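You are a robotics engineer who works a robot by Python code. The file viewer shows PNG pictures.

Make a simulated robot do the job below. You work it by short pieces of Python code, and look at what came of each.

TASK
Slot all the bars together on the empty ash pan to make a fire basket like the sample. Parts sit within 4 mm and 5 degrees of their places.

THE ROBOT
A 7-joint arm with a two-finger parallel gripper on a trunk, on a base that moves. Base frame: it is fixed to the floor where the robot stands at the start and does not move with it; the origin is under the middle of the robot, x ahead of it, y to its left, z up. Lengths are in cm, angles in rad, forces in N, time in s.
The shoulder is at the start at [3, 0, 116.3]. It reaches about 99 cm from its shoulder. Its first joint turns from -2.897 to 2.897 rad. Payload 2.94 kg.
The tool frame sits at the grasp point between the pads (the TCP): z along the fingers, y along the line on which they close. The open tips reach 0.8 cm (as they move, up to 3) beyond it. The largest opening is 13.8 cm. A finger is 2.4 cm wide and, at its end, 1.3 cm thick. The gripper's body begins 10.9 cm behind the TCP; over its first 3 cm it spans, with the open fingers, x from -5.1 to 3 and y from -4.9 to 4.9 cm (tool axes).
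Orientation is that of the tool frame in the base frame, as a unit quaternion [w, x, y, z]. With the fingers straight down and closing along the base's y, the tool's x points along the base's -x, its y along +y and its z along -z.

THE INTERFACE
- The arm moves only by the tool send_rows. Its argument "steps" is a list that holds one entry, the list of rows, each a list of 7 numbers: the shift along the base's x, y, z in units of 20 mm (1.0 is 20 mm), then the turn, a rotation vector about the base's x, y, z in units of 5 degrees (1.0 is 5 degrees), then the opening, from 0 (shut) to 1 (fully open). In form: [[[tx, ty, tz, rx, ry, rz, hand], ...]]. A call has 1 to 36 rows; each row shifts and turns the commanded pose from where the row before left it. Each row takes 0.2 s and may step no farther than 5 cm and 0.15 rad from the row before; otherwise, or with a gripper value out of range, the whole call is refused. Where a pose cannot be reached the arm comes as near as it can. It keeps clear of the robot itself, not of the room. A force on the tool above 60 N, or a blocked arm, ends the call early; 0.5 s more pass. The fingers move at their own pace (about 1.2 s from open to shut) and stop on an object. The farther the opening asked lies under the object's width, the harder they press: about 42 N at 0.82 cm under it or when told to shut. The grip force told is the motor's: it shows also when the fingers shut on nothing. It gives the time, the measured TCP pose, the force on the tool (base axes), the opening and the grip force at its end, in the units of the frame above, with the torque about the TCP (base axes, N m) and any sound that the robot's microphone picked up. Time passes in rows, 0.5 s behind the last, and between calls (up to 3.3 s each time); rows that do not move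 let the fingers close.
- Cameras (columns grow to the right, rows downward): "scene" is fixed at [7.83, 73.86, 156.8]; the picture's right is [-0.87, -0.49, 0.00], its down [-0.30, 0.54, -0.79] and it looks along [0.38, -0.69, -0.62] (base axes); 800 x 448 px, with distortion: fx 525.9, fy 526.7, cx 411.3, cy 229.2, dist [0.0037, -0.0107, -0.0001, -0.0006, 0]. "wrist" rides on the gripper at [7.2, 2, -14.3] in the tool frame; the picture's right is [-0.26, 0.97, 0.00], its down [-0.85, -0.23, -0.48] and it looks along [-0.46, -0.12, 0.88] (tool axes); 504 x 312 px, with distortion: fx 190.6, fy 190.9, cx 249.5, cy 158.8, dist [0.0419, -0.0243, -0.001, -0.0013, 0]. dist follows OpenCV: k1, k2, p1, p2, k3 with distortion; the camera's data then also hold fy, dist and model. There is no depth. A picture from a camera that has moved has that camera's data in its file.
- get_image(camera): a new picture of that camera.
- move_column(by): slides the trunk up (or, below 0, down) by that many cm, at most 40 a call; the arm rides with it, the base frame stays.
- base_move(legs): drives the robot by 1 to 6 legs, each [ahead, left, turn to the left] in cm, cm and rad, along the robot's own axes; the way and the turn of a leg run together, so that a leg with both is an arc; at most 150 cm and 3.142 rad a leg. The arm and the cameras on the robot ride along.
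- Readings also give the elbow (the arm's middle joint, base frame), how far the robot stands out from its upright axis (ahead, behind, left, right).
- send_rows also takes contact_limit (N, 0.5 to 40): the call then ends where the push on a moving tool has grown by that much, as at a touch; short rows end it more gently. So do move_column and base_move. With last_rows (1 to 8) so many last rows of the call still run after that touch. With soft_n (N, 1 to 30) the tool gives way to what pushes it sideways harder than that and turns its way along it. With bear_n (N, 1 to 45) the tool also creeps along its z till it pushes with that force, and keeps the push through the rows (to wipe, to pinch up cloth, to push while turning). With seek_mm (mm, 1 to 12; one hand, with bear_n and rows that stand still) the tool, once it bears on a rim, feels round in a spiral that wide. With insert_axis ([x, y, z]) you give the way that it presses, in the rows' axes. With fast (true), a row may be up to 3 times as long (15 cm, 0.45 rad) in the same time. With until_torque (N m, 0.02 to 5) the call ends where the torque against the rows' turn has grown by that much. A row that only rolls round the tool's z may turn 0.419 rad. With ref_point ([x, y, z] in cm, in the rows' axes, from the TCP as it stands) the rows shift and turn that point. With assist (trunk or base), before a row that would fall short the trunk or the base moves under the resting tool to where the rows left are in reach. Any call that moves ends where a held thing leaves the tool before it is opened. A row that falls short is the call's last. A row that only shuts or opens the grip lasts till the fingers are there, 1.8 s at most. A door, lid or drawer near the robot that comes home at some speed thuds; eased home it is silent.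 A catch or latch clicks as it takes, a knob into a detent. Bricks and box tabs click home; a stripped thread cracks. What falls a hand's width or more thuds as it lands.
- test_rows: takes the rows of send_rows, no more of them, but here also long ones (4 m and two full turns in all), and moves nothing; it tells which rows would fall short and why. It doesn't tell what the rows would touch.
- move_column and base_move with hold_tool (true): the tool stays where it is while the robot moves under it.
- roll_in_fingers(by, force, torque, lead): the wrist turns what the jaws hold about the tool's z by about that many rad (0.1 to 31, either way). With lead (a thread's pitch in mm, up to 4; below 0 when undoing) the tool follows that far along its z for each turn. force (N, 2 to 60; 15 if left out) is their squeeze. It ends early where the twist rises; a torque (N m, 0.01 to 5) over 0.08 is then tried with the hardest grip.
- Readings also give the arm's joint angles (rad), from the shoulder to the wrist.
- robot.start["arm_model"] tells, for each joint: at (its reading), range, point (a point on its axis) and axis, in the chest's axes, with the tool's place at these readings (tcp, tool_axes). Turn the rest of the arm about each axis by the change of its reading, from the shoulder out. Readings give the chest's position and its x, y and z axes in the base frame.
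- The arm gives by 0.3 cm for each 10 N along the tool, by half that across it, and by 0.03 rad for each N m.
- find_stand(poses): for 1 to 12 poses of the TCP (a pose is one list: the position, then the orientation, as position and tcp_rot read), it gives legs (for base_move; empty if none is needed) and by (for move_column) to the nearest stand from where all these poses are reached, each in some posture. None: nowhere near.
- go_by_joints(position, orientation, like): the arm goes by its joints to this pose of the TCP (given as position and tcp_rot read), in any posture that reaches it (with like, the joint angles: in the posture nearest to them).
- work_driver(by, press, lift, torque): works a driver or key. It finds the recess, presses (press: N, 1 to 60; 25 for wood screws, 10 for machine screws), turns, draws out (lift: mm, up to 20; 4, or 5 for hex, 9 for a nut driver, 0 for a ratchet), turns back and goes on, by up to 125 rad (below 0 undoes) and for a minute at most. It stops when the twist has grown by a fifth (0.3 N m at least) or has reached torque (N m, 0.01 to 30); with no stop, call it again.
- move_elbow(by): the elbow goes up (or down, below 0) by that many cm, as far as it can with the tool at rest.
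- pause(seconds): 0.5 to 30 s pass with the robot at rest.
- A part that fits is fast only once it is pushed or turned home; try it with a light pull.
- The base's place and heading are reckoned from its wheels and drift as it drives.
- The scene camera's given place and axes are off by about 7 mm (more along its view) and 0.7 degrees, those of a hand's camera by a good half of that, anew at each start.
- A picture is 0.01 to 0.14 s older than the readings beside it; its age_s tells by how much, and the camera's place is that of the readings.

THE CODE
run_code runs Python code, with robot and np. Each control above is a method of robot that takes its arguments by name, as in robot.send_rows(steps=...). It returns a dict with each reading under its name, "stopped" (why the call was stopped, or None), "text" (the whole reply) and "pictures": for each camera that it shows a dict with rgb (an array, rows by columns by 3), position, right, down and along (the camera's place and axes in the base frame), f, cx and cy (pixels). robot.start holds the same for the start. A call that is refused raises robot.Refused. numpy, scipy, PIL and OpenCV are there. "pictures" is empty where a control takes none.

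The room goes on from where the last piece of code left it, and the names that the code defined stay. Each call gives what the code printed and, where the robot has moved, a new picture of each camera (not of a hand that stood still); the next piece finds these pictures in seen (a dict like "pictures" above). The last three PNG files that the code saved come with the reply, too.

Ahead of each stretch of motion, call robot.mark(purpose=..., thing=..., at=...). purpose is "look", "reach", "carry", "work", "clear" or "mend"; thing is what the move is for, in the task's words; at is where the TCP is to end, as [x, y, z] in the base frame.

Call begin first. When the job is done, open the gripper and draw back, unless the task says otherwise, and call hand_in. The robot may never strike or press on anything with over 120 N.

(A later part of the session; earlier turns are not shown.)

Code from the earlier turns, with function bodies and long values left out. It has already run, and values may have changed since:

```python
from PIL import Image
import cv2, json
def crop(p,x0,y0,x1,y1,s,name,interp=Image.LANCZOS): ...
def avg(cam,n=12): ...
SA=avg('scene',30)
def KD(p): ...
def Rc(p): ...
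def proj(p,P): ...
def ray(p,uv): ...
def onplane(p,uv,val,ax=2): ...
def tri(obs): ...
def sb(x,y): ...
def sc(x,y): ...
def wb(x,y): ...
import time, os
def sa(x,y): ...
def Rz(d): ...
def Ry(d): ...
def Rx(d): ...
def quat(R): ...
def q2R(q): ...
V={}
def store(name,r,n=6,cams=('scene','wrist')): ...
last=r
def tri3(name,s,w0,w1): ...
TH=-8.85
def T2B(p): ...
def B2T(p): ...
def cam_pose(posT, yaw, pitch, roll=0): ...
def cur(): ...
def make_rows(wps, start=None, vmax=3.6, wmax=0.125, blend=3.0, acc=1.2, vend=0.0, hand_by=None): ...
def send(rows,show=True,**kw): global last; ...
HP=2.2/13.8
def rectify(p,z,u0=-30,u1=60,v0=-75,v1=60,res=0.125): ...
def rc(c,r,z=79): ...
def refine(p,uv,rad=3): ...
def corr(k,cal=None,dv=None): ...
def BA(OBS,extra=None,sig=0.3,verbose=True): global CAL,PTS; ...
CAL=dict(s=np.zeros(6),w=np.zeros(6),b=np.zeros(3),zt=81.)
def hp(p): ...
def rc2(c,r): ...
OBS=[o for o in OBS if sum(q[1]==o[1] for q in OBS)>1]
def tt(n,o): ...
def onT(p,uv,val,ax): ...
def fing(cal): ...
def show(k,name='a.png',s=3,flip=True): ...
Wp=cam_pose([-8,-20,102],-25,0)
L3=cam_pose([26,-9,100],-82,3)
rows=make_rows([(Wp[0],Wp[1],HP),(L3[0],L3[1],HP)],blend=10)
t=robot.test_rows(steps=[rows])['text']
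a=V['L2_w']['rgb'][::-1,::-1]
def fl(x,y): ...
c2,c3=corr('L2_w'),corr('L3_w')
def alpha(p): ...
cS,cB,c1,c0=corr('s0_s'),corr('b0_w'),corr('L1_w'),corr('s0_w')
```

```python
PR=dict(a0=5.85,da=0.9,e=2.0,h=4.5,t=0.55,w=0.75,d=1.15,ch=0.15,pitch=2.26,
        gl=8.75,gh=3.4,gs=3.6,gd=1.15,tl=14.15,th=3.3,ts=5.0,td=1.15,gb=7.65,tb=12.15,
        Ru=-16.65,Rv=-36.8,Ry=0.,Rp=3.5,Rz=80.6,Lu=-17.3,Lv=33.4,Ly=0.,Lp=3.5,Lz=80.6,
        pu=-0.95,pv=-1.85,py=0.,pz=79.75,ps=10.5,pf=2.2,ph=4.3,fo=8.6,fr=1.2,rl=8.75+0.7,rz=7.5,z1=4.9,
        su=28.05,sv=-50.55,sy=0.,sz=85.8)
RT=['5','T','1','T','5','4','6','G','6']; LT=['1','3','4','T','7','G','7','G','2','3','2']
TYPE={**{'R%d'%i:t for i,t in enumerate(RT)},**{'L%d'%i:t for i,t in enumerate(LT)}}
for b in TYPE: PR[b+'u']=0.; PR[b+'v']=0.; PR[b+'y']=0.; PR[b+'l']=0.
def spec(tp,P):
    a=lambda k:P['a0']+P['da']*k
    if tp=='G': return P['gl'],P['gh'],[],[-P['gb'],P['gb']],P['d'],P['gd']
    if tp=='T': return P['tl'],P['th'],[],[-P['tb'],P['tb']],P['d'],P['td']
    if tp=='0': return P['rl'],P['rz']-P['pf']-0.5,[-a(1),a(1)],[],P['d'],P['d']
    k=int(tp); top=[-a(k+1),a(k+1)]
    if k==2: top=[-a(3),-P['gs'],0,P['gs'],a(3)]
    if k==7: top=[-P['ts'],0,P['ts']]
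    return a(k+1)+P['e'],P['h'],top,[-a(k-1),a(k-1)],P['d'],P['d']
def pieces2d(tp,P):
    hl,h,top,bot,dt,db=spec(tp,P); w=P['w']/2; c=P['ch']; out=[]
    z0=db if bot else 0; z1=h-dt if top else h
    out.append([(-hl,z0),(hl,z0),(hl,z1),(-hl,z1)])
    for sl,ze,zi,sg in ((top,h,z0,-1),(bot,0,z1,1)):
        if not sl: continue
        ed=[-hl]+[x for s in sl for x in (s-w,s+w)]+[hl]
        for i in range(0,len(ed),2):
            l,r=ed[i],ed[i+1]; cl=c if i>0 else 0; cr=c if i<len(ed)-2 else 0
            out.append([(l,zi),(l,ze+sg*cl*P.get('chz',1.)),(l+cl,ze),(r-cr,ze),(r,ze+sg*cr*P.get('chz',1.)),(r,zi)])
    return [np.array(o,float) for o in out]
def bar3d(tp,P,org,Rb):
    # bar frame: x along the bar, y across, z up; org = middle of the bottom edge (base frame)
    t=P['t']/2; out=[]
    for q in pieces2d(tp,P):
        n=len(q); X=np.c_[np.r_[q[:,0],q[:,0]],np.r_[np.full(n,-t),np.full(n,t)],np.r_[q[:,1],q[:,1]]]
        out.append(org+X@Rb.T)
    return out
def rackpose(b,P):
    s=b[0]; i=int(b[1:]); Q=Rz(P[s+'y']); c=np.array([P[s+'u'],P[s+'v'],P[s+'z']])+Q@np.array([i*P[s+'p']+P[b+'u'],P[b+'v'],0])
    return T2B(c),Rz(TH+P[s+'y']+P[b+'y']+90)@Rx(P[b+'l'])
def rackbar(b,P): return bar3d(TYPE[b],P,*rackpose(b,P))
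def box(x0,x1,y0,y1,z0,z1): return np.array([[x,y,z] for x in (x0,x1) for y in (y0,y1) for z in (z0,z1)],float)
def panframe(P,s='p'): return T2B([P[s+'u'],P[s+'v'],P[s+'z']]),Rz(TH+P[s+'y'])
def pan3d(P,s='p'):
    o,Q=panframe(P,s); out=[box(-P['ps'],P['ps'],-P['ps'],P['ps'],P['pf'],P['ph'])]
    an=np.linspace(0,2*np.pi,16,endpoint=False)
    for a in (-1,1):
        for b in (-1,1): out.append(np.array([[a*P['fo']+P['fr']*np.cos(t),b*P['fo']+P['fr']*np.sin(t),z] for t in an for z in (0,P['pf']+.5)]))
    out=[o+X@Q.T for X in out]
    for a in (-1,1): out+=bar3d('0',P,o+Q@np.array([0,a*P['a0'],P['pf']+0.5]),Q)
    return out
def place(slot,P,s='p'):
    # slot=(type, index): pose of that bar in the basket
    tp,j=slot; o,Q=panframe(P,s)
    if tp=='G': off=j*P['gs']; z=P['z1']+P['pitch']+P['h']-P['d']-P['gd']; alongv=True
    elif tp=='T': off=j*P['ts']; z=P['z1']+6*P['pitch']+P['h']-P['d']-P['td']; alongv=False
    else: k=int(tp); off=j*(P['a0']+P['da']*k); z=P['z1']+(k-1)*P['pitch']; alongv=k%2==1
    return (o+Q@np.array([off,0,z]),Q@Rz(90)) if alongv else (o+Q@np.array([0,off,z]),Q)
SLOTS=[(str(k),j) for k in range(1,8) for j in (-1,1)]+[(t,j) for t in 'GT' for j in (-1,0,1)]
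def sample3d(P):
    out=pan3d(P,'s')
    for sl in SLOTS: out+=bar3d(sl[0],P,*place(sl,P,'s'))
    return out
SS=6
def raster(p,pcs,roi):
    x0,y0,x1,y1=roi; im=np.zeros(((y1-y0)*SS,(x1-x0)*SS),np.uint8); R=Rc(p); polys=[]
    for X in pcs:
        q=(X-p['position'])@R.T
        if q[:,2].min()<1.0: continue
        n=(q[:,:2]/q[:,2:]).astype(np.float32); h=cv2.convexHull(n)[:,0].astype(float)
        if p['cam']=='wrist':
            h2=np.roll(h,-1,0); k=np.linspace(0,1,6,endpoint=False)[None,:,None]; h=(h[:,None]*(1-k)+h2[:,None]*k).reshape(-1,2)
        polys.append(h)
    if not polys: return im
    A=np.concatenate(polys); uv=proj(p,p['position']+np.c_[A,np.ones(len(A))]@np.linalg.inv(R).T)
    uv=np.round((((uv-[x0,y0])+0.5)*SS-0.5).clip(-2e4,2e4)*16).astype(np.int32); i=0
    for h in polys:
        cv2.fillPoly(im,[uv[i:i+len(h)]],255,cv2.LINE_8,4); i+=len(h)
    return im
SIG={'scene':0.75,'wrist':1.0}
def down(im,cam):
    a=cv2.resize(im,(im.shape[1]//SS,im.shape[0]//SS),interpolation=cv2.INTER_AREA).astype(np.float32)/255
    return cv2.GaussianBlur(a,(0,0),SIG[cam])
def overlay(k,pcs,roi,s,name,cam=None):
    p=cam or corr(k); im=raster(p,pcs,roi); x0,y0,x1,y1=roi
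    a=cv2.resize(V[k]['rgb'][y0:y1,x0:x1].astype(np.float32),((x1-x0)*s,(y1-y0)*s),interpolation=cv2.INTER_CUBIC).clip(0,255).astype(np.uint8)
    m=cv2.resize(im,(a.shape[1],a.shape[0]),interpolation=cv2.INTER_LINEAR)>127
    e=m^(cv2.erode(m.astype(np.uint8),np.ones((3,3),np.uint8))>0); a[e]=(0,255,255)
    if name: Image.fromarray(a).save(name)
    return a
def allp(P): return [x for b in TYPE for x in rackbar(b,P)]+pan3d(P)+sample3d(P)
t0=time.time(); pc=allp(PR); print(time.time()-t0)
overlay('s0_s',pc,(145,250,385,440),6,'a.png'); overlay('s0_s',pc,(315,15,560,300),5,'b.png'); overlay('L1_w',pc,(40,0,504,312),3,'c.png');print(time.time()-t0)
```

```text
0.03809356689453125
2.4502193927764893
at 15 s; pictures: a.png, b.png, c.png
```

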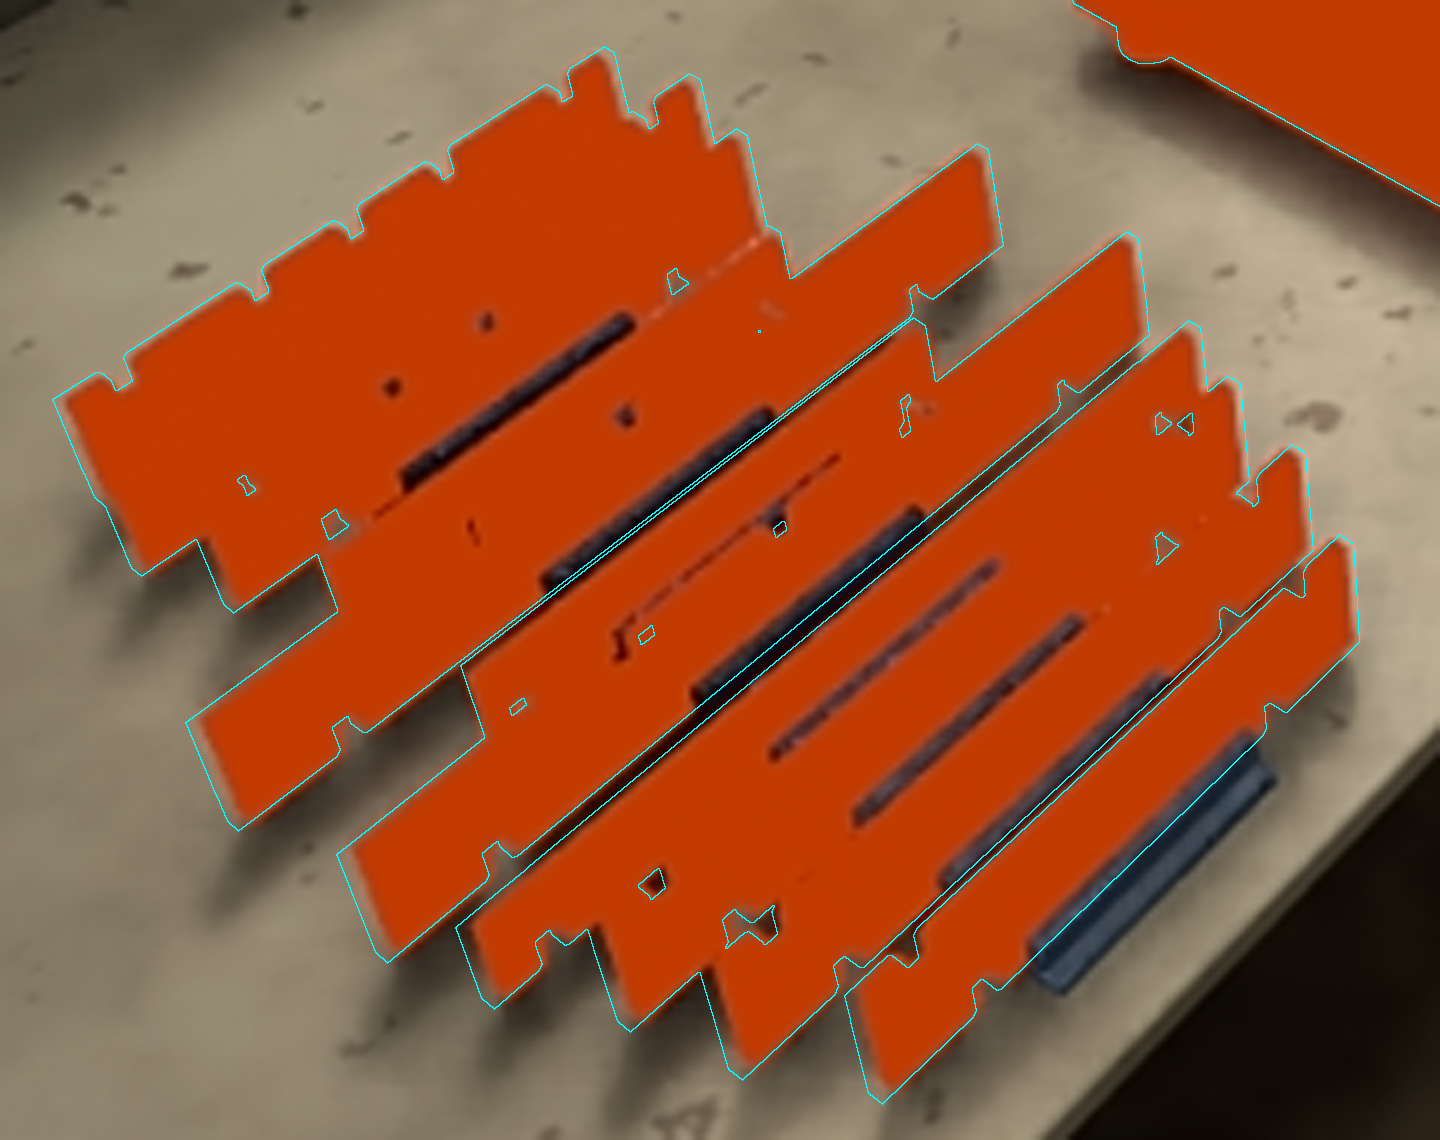

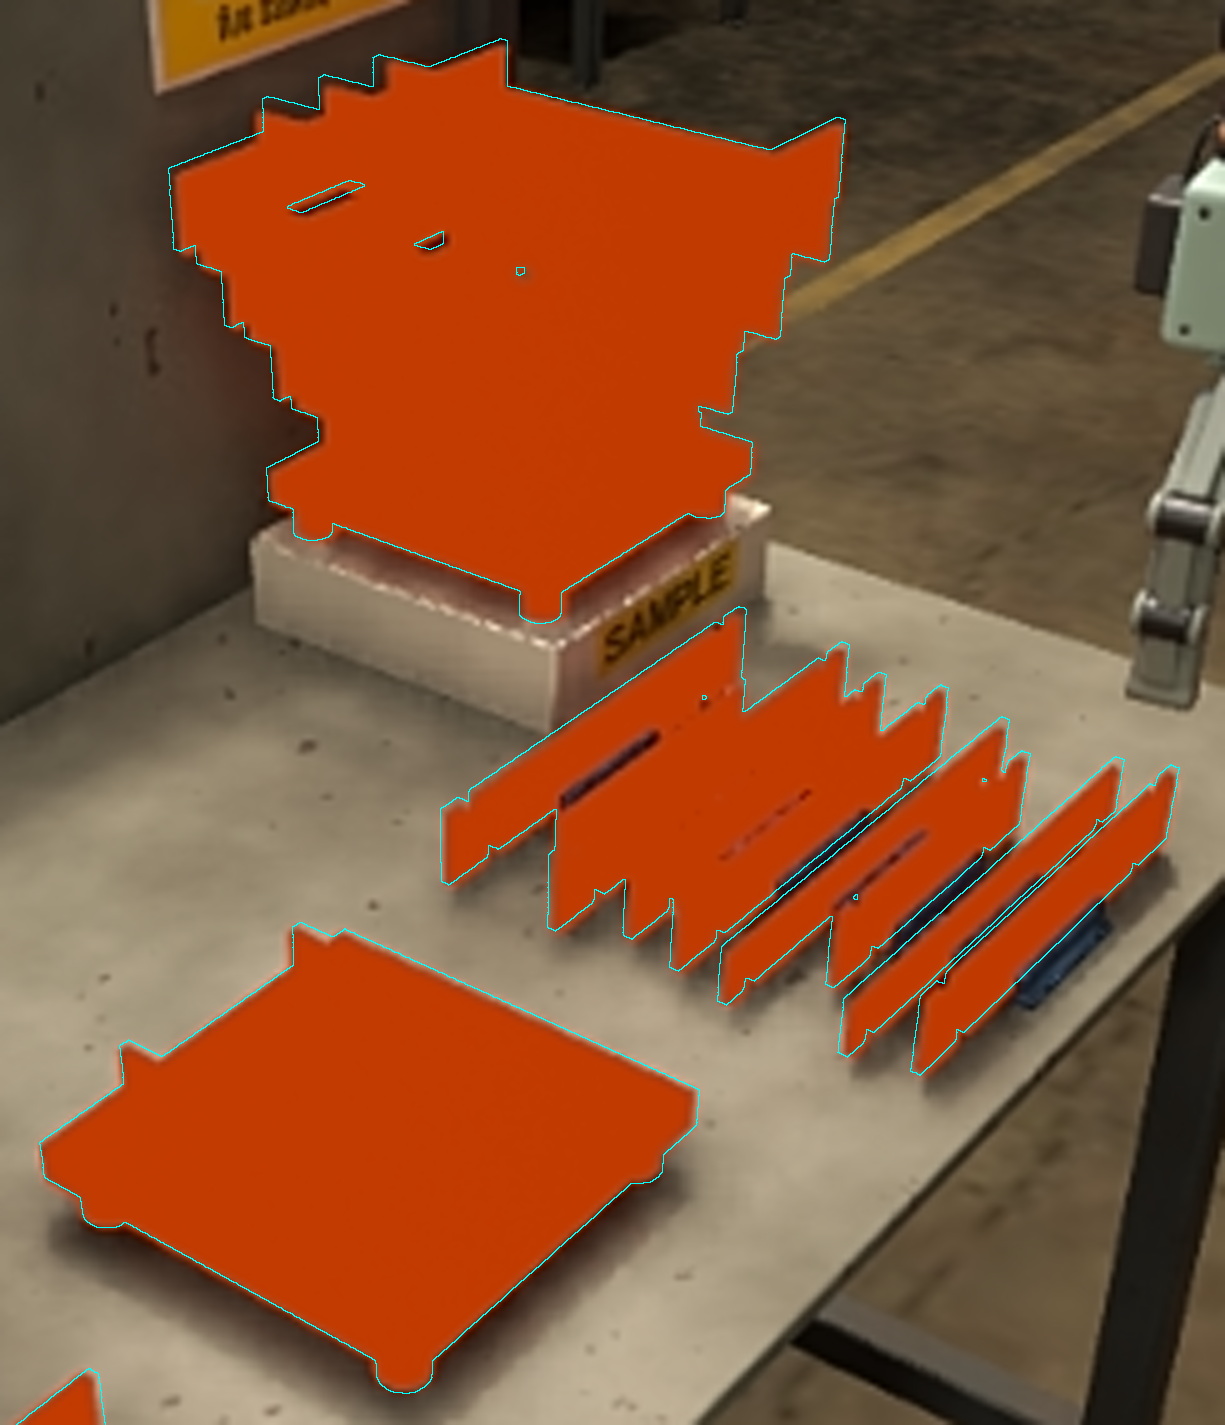

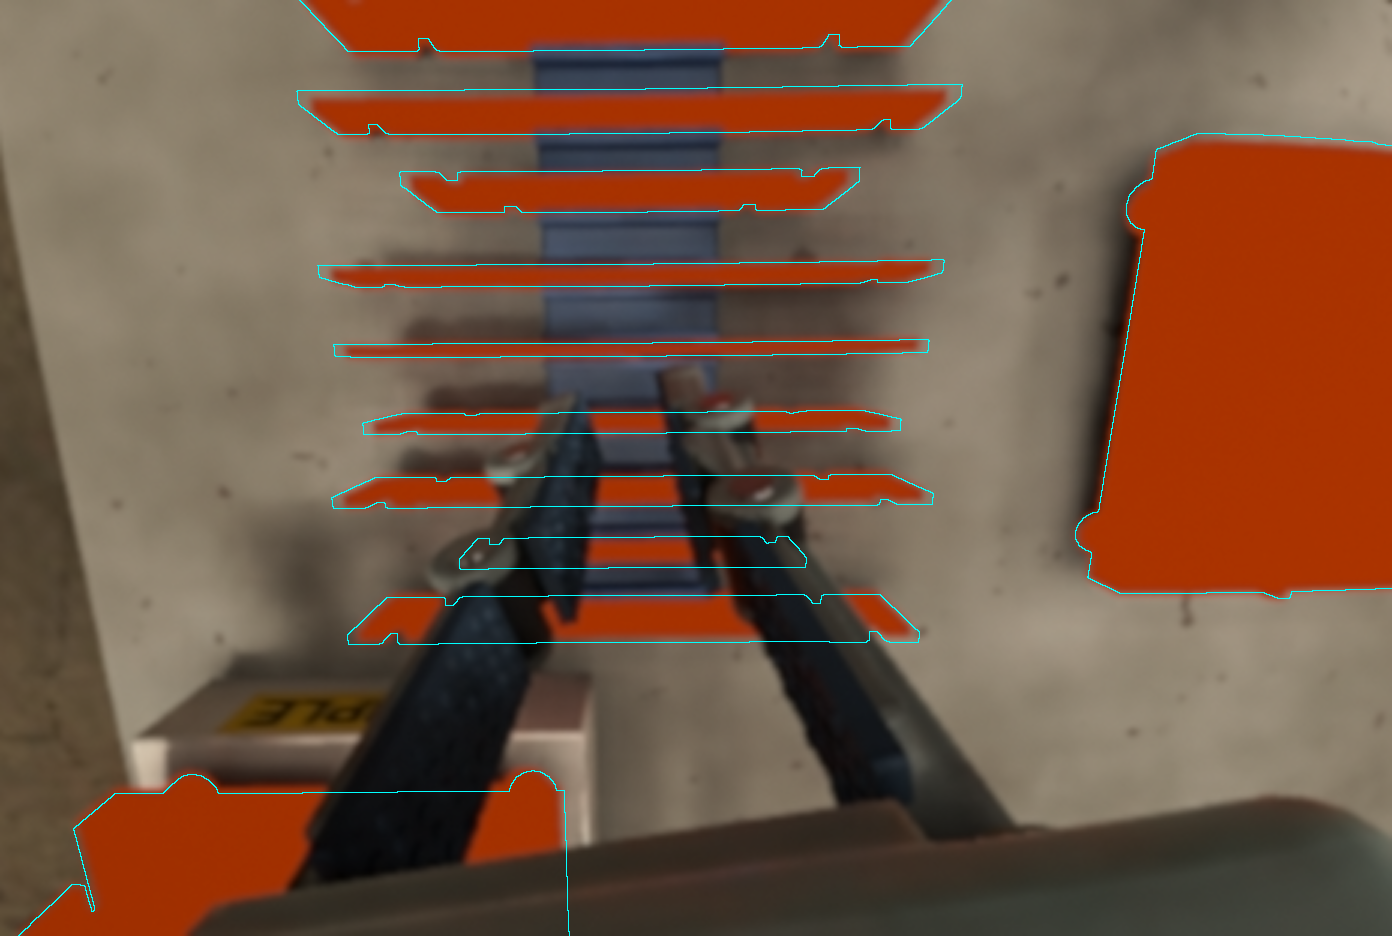

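```python
print(V['L1_w']['rgb'][186:206,470].round(0).T)
print(V['L1_w']['rgb'][110:124,180].round(0).T)
print(V['L2_w']['rgb'][190,344:360].round(0).T)
print(SA['rgb'][240,448:460].round(0).T)
print(SA['rgb'][75,354:366].round(0).T)
print(SA['rgb'][205:217,410].round(0).T)
g=np.mean([V[k]['rgb'] for k in ('L1_w','L2_w','L3_w')],0)
crop(g,0,0,504,312,3,'a.png',Image.BICUBIC)
```

```text
[[171. 170. 170. 171. 171. 170. 170. 170. 167. 164. 166. 165. 160. 154. 150. 149. 149. 150. 151. 152.]
 [ 52.  51.  51.  52.  52.  51.  51.  51.  52.  60.  80. 105. 123. 130. 134. 136. 136. 137. 138. 139.]
 [  0.   0.   0.   0.   0.   0.   0.   2.   8.  24.  54.  84. 103. 112. 115. 116. 118. 118. 120. 120.]]
[[ 78.  79.  83.  99. 123. 144. 155. 156. 151. 141. 128. 121. 118. 116.]
 [ 61.  59.  56.  55.  56.  54.  52.  55.  66.  82.  92.  97.  98.  98.]
 [ 51.  49.  45.  41.  34.  24.  17.  22.  41.  63.  76.  83.  84.  84.]]
[[175. 175. 175. 174. 169. 154. 130. 102.  84.  76.  74.  75.  75.  75.  75.  74.]
 [ 53.  53.  52.  54.  56.  60.  62.  62.  64.  66.  68.  68.  69.  69.  69.  68.]
 [  0.   0.   0.   4.  13.  27.  40.  47.  52.  56.  57.  57.  58.  58.  58.  58.]]
[[193. 192. 187. 176. 166. 172. 172. 165. 155. 154. 169. 172.]
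 [ 59.  59.  60.  62.  78. 117. 144. 148. 141. 140. 155. 158.]
 [  1.   2.   7.  17.  41.  88. 118. 123. 116. 115. 129. 132.]]
[[ 73.  72.  69.  67.  67.  74. 102. 179. 191. 195. 195. 195.]
 [ 47.  46.  43.  41.  38.  34.  32.  72.  61.  59.  59.  59.]
 [ 34.  33.  30.  28.  25.  17.   4.  28.   6.   1.   0.   0.]]
[[153. 154. 154. 157. 159. 161. 165. 180. 182. 173. 185. 193.]
 [137. 138. 138. 142. 144. 145. 144. 142. 111.  68.  60.  59.]
 [112. 112. 112. 116. 118. 119. 118. 113.  77.  26.   8.   3.]]
at 15 s; pictures: a.png
```

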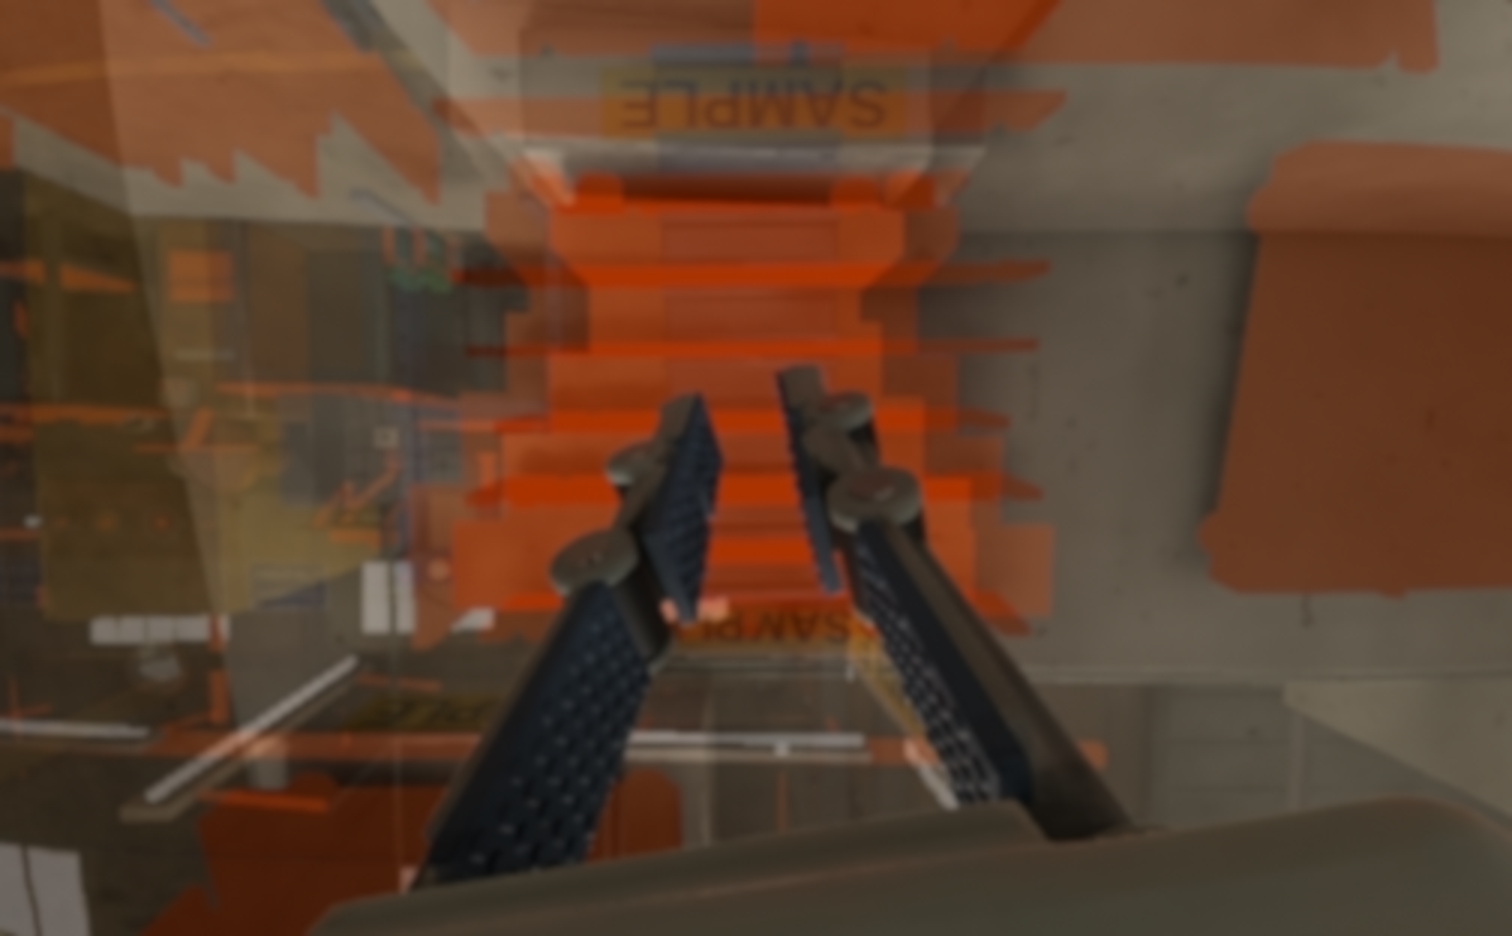

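```python
SIG={'scene':0.95,'wrist':1.35}
BODY=[(300,936),(345,900),(1015,797),(1045,835),(1130,828),(1410,793),(1512,835),(1512,936)]
GM={2.2:[[(697,393),(668,402),(650,445),(606,460),(622,490),(615,530),(552,560),(565,600),(430,830),(420,880),(590,860),(650,670),(672,630),(695,622),(722,460)],[(778,372),(820,365),(828,392),(872,400),(880,465),(920,490),(930,555),(1130,830),(960,805),(850,600),(825,590),(785,440)],BODY],
    13.8:[[(497,474),(440,490),(400,540),(335,570),(330,610),(280,675),(200,690),(160,745),(200,790),(245,936),(400,900),(355,790),(385,765),(465,640),(530,540)],[(1012,340),(1060,325),(1125,360),(1215,355),(1220,405),(1290,445),(1460,465),(1440,560),(1400,660),(1350,805),(1165,825),(1175,720),(1235,610),(1085,485),(1014,425)],BODY]}
def mkmask(p,extra=[]):
    H,W=p['rgb'].shape[:2]; m=np.zeros((H,W),np.uint8)
    if p['cam']=='wrist':
        key=min(GM,key=lambda o:abs(o-p['open']))
        for q in GM[key]: cv2.fillPoly(m,[np.round(np.array(q)/3-.5).astype(np.int32)],1)
        m=cv2.dilate(m,cv2.getStructuringElement(cv2.MORPH_ELLIPSE,(9,9)))
        yy,xx=np.mgrid[:H,:W]; m[np.hypot(xx-p['cx'],yy-p['cy'])>1.3*p['f']]=1
    for q in extra: cv2.fillPoly(m,[np.array(q,np.int32)],1)
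    m[:3]=1;m[-3:]=1;m[:,:3]=1;m[:,-3:]=1
    p['valid']=m==0
for k in V: mkmask(V[k])
def rect(x0,y0,x1,y1): return [(x0,y0),(x1,y0),(x1,y1),(x0,y1)]
mkmask(V['L2_w'],[rect(210,195,300,225),rect(190,15,310,50),rect(0,60,148,260)])
mkmask(V['L3_w'],[rect(0,90,132,312),rect(275,195,312,260)])
mkmask(V['s0_s'],[rect(340,0,408,33),rect(432,120,466,150),rect(415,0,470,12)])
def samples(p,pcs,use=None,step=1.2,roi=None):
    # boundary samples of the model's outline: vertex indices, fraction, normal, measured offset
    H,W=p['rgb'].shape[:2]; roi=roi or (0,0,W,H); x0,y0,x1,y1=roi
    im=raster(p,pcs,roi); Am=down(im,p['cam']); sg=0.8
    D=cv2.GaussianBlur((alpha(p)[y0:y1,x0:x1]-Am).astype(np.float32),(0,0),sg)
    st=np.hypot(sg,SIG[p['cam']]); Gx=cv2.Sobel(cv2.GaussianBlur(Am,(0,0),sg),cv2.CV_32F,1,0,ksize=1)/2; Gy=cv2.Sobel(cv2.GaussianBlur(Am,(0,0),sg),cv2.CV_32F,0,1,ksize=1)/2
    R=Rc(p); I=[];J=[];F=[];N=[];PI=[]; off=0
    for n_,X in enumerate(pcs):
        q=(X-p['position'])@R.T
        if q[:,2].min()>1.0 and (use is None or use[n_]):
            n=q[:,:2]/q[:,2:]; h=cv2.convexHull(n.astype(np.float32),returnPoints=False).ravel(); c=n.mean(0)
            for a,b in zip(h,np.roll(h,-1)):
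                e=n[b]-n[a]; l=np.hypot(*e)*p['f']
                if l<0.4 or l>3000: continue
                m=max(int(l/step),1); f=(np.arange(m)+.5)/m; f=f*q[a,2]/(f*q[a,2]+(1-f)*q[b,2])
                nn=np.array([e[1],-e[0]])/np.hypot(*e); nn=nn if nn@(n[a]-c)>0 else -nn
                I.append(np.full(m,off+a));J.append(np.full(m,off+b));F.append(f);N.append(np.tile(nn,(m,1)));PI.append(np.full(m,n_))
        off+=len(X)
    if not I: return None
    I,J,F,N,PI=map(np.concatenate,(I,J,F,N,PI)); VX=np.concatenate(pcs); X=VX[I]*(1-F[:,None])+VX[J]*F[:,None]
    q=(X-p['position'])@R.T; uv=proj(p,X)
    ok=(np.hypot(q[:,0],q[:,1])<1.35*q[:,2])&(uv[:,0]>x0+3)&(uv[:,0]<x1-4)&(uv[:,1]>y0+3)&(uv[:,1]<y1-4)
    I,J,F,N,PI,X,uv=[a[ok] for a in (I,J,F,N,PI,X,uv)]
    if len(I)==0: return None
    o=np.round((uv+0.45*N-[x0,y0]+.5)*SS-.5).astype(int); iu=np.round(uv).astype(int)
    ok=(im[o[:,1],o[:,0]]==0)&p['valid'][iu[:,1],iu[:,0]]
    I,J,F,N,PI,X,uv=[a[ok] for a in (I,J,F,N,PI,X,uv)]
    if len(I)==0: return None
    from scipy.ndimage import map_coordinates as mc
    cc=[uv[:,1]-y0,uv[:,0]-x0]; g=-(mc(Gx,cc,order=1)*N[:,0]+mc(Gy,cc,order=1)*N[:,1])*st*2.507
    return dict(I=I,J=J,F=F,N=N,PI=PI,X=X,uv=uv,o=mc(D,cc,order=1)*st*2.507,w=np.clip(g,0.25,1))
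for i,n in enumerate(['sx','sy_','sz_','srx','sry','srz']): PR['c'+n]=CAL['s'][i]
for i,n in enumerate(['wx','wy','wz','wrx','wry','wrz']): PR['c'+n]=CAL['w'][i]
PR.update(cbx=0.,cby=0.,cbr=0.,bias_scene=0.,bias_wrist=0.,zt=CAL['zt'],chz=1.0)
CS=['c'+n for n in ['sx','sy_','sz_','srx','sry','srz']]; CW=['c'+n for n in ['wx','wy','wz','wrx','wry','wrz']]
def calof(P): return dict(s=np.array([P[k] for k in CS]),w=np.array([P[k] for k in CW]),b=np.array([P['cbx'],P['cby'],P['cbr']]),zt=P['zt'])
def dvof(k,P): return np.array([P.get('dv_%s_%d'%(k,i),0.) for i in range(6)])
def camof(k,P): return corr(k,calof(P),dvof(k,P))
def inholder(X,P):
    q=B2T(X); return (q[:,2]<86)&(((np.abs(q[:,1]-P['Rv'])<5.4)&(q[:,0]<14))|(np.abs(q[:,1]-P['Lv'])<5.4))
def spotres(P):
    cams={k:camof(k,P) for k in {o[0] for o in OBS}}; out=[]
    for k,c in cams.items():
        oo=[o for o in OBS if o[0]==k]; out.append((proj(c,np.array([[P['sp%dx'%o[1]],P['sp%dy'%o[1]],P['zt']] for o in oo]))-np.array([o[2] for o in oo])).ravel()/0.25)
    out.append(fing(calof(P)))
    return np.concatenate(out)
for i,q in PTS.items(): PR['sp%dx'%i]=q[0]; PR['sp%dy'%i]=q[1]
def fit(P,free,models,prior={},extra=None,iters=4,sig=0.6,verbose=True,rois={},drop=inholder):
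    # models: list of (function P->pieces, [views]); the function may return (pieces,use)
    P=dict(P); iscam=lambda n:n in CS or n in CW or n.startswith(('dv_','cb','bias'))
    isgeo=lambda n:not(iscam(n) or n.startswith('sp') or n=='zt')
    def ev(fn,P):
        r=fn(P); return r if isinstance(r,tuple) else (r,None)
    for it in range(iters):
        Js=[];rs=[];info=[]
        for fn,views in models:
            pcs,use=ev(fn,P); VX=np.concatenate(pcs); dV={}
            for n in free:
                if isgeo(n):
                    Q=dict(P); Q[n]+=1e-3; d=(np.concatenate(ev(fn,Q)[0])-VX)/1e-3
                    if np.abs(d).max()>0: dV[n]=d
            for k in views:
                p=camof(k,P); s=samples(p,pcs,use,roi=rois.get(k))
                if s is None: continue
                if drop is not None:
                    ok=~drop(s['X'],P); s={a:b[ok] for a,b in s.items()}
                if len(s['o'])==0: continue
                X=s['X']; JX=np.stack([((proj(p,X+1e-3*e)-s['uv'])*s['N']).sum(1)/1e-3 for e in np.eye(3)],1)
                Jm=np.zeros((len(X),len(free)))
                for j,n in enumerate(free):
                    if n in dV: Jm[:,j]=((dV[n][s['I']]*(1-s['F'][:,None])+dV[n][s['J']]*s['F'][:,None])*JX).sum(1)
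                    elif n=='bias_'+p['cam']: Jm[:,j]=1
                    elif iscam(n) and (not n.startswith('dv_') or n.startswith('dv_'+k+'_')):
                        Q=dict(P); Q[n]+=1e-3; Jm[:,j]=((proj(camof(k,Q),X)-s['uv'])*s['N']).sum(1)/1e-3
                r=s['o']-P['bias_'+p['cam']]*s['w']; c=0.45 if it>=min(2,iters-2) else 1.5
                w=1/np.sqrt(1+(r/c)**2)/sig
                Js.append(Jm*(w*s['w'])[:,None]); rs.append(r*w); info.append((k,len(r),round(float(np.median(np.abs(r))),3),round(float((np.abs(r)>0.8).mean()),3)))
        if extra:
            e0=extra(P); Je=np.zeros((len(e0),len(free)))
            for j,n in enumerate(free):
                Q=dict(P); Q[n]+=1e-3; Je[:,j]=(extra(Q)-e0)/1e-3
            Js.append(Je); rs.append(-e0)
        Jp=np.zeros((len(free),len(free))); rp=np.zeros(len(free))
        for j,n in enumerate(free):
            m,sd=prior.get(n,(P[n],1.0)); Jp[j,j]=1/sd; rp[j]=(m-P[n])/sd
        A=np.concatenate(Js+[Jp]); b=np.concatenate(rs+[rp]); Hh=A.T@A; dx=np.linalg.solve(Hh,A.T@b)
        for j,n in enumerate(free): P[n]+=dx[j]
    sd=np.sqrt(np.diag(np.linalg.inv(Hh)))
    if verbose:
        print(info,'last step',np.abs(dx).max().round(3))
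        print(' '.join('%s=%.3f(%.3f)'%(n,P[n],s_) for n,s_ in zip(free,sd) if not n.startswith('sp')))
    return P
SHAPE='a0 da e h t w d ch gl gh gs gd tl th ts td gb tb ps pf ph fo fr rl rz z1 pitch'.split()
POSE='Ru Rv Ry Rp Rz Lu Lv Ly Lp Lz pu pv py pz su sv sy sz'.split()
prior={n:(0,s) for n,s in zip(CS,[.6,.6,1.2,.6,.6,.6])}; prior.update({n:(0,s) for n,s in zip(CW,[.35,.35,1.,.4,.4,.4])})
prior.update(cbx=(0,.5),cby=(0,.5),cbr=(0,.3),bias_scene=(0,.15),bias_wrist=(0,.15))
WV=['s0_w','b0_w','L1_w','L2_w','L3_w']; DV=[]
def adddv(k,sp=0.03,sr=0.06):
    out=[]
    for i in range(6): n='dv_%s_%d'%(k,i); PR.setdefault(n,0.); prior[n]=(0,sp if i<3 else sr); out.append(n)
    return out
for k in WV[1:]: DV+=adddv(k)
SP=[n for n in PR if n.startswith('sp')]
t0=time.time()
PR['e']=1.8; PR['tl']=13.9; PR['h']=4.4; PR['th']=3.0; PR['gh']=3.1; PR['gl']=8.55; PR['gb']=7.65
P1=fit(PR,SHAPE+POSE+CS+CW+['cbx','cby','cbr','bias_scene','bias_wrist','zt']+DV+SP,[(allp,['s0_s']+WV)],prior,spotres,iters=6)
print(time.time()-t0)
```

```text
[('s0_s', 2994, 0.077, 0.0), ('s0_w', 1217, 0.13, 0.001), ('b0_w', 2521, 0.113, 0.001), ('L1_w', 2406, 0.103, 0.0), ('L2_w', 750, 0.135, 0.029), ('L3_w', 1009, 0.113, 0.069)] last step 0.063
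a0=5.851(0.011) da=0.893(0.002) e=1.753(0.011) h=4.437(0.016) t=0.563(0.010) w=0.695(0.033) d=1.100(0.023) ch=0.308(0.030) gl=8.794(0.020) gh=3.079(0.036) gs=3.647(0.648) gd=1.100(0.276) tl=13.851(0.019) th=3.012(0.016) ts=5.972(0.057) td=1.053(0.035) gb=7.590(0.118) tb=12.107(0.037) ps=10.403(0.013) pf=1.845(0.019) ph=4.077(0.024) fo=8.429(0.014) fr=1.334(0.016) rl=9.501(0.022) rz=7.031(0.050) z1=4.813(0.029) pitch=2.206(0.006) Ru=-16.626(0.035) Rv=-36.947(0.036) Ry=0.539(0.043) Rp=3.499(0.004) Rz=80.386(0.037) Lu=-17.274(0.065) Lv=33.129(0.080) Ly=0.509(0.050) Lp=3.493(0.005) Lz=80.421(0.047) pu=-1.001(0.040) pv=-1.767(0.045) py=0.595(0.064) pz=79.939(0.044) su=27.966(0.031) sv=-50.462(0.031) sy=0.537(0.068) sz=86.024(0.038) csx=0.651(0.121) csy_=-0.587(0.076) csz_=-0.672(0.141) csrx=0.415(0.028) csry=0.321(0.045) csrz=-0.046(0.035) cwx=0.177(0.029) cwy=0.377(0.025) cwz=1.349(0.032) cwrx=0.162(0.030) cwry=-0.370(0.039) cwrz=-0.180(0.037) cbx=0.212(0.044) cby=0.084(0.055) cbr=0.174(0.040) bias_scene=0.129(0.032) bias_wrist=0.203(0.034) zt=79.851(0.041) dv_b0_w_0=0.011(0.025) dv_b0_w_1=0.027(0.026) dv_b0_w_2=0.026(0.021) dv_b0_w_3=0.006(0.032) dv_b0_w_4=0.054(0.035) dv_b0_w_5=-0.009(0.034) dv_L1_w_0=0.053(0.023) dv_L1_w_1=0.021(0.022) dv_L1_w_2=0.005(0.022) dv_L1_w_3=-0.045(0.034) dv_L1_w_4=0.011(0.034) dv_L1_w_5=0.067(0.035) dv_L2_w_0=-0.022(0.027) dv_L2_w_1=-0.000(0.025) dv_L2_w_2=-0.042(0.025) dv_L2_w_3=-0.038(0.040) dv_L2_w_4=0.122(0.045) dv_L2_w_5=0.083(0.044) dv_L3_w_0=-0.041(0.027) dv_L3_w_1=-0.046(0.026) dv_L3_w_2=-0.032(0.024) dv_L3_w_3=-0.022(0.043) dv_L3_w_4=-0.107(0.040) dv_L3_w_5=-0.056(0.044)
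14.439984321594238
at 15 s; pictures: none, as the robot has not moved
```

```python
PR=P1; CAL=calof(PR); pc=allp(PR)
overlay('s0_s',pc,(145,250,385,440),6,'a.png',camof('s0_s',PR)); overlay('s0_s',pc,(340,15,560,240),6,'b.png',camof('s0_s',PR))
a=overlay('L2_w',pc,(140,0,370,230),4,None,camof('L2_w',PR)); b=overlay('L3_w',pc,(110,0,340,230),4,None,camof('L3_w',PR))
Image.fromarray(np.hstack([a[::-1,::-1],b[::-1,::-1]])).save('c.png')
```

```text
at 15 s; pictures: a.png, b.png, c.png
```

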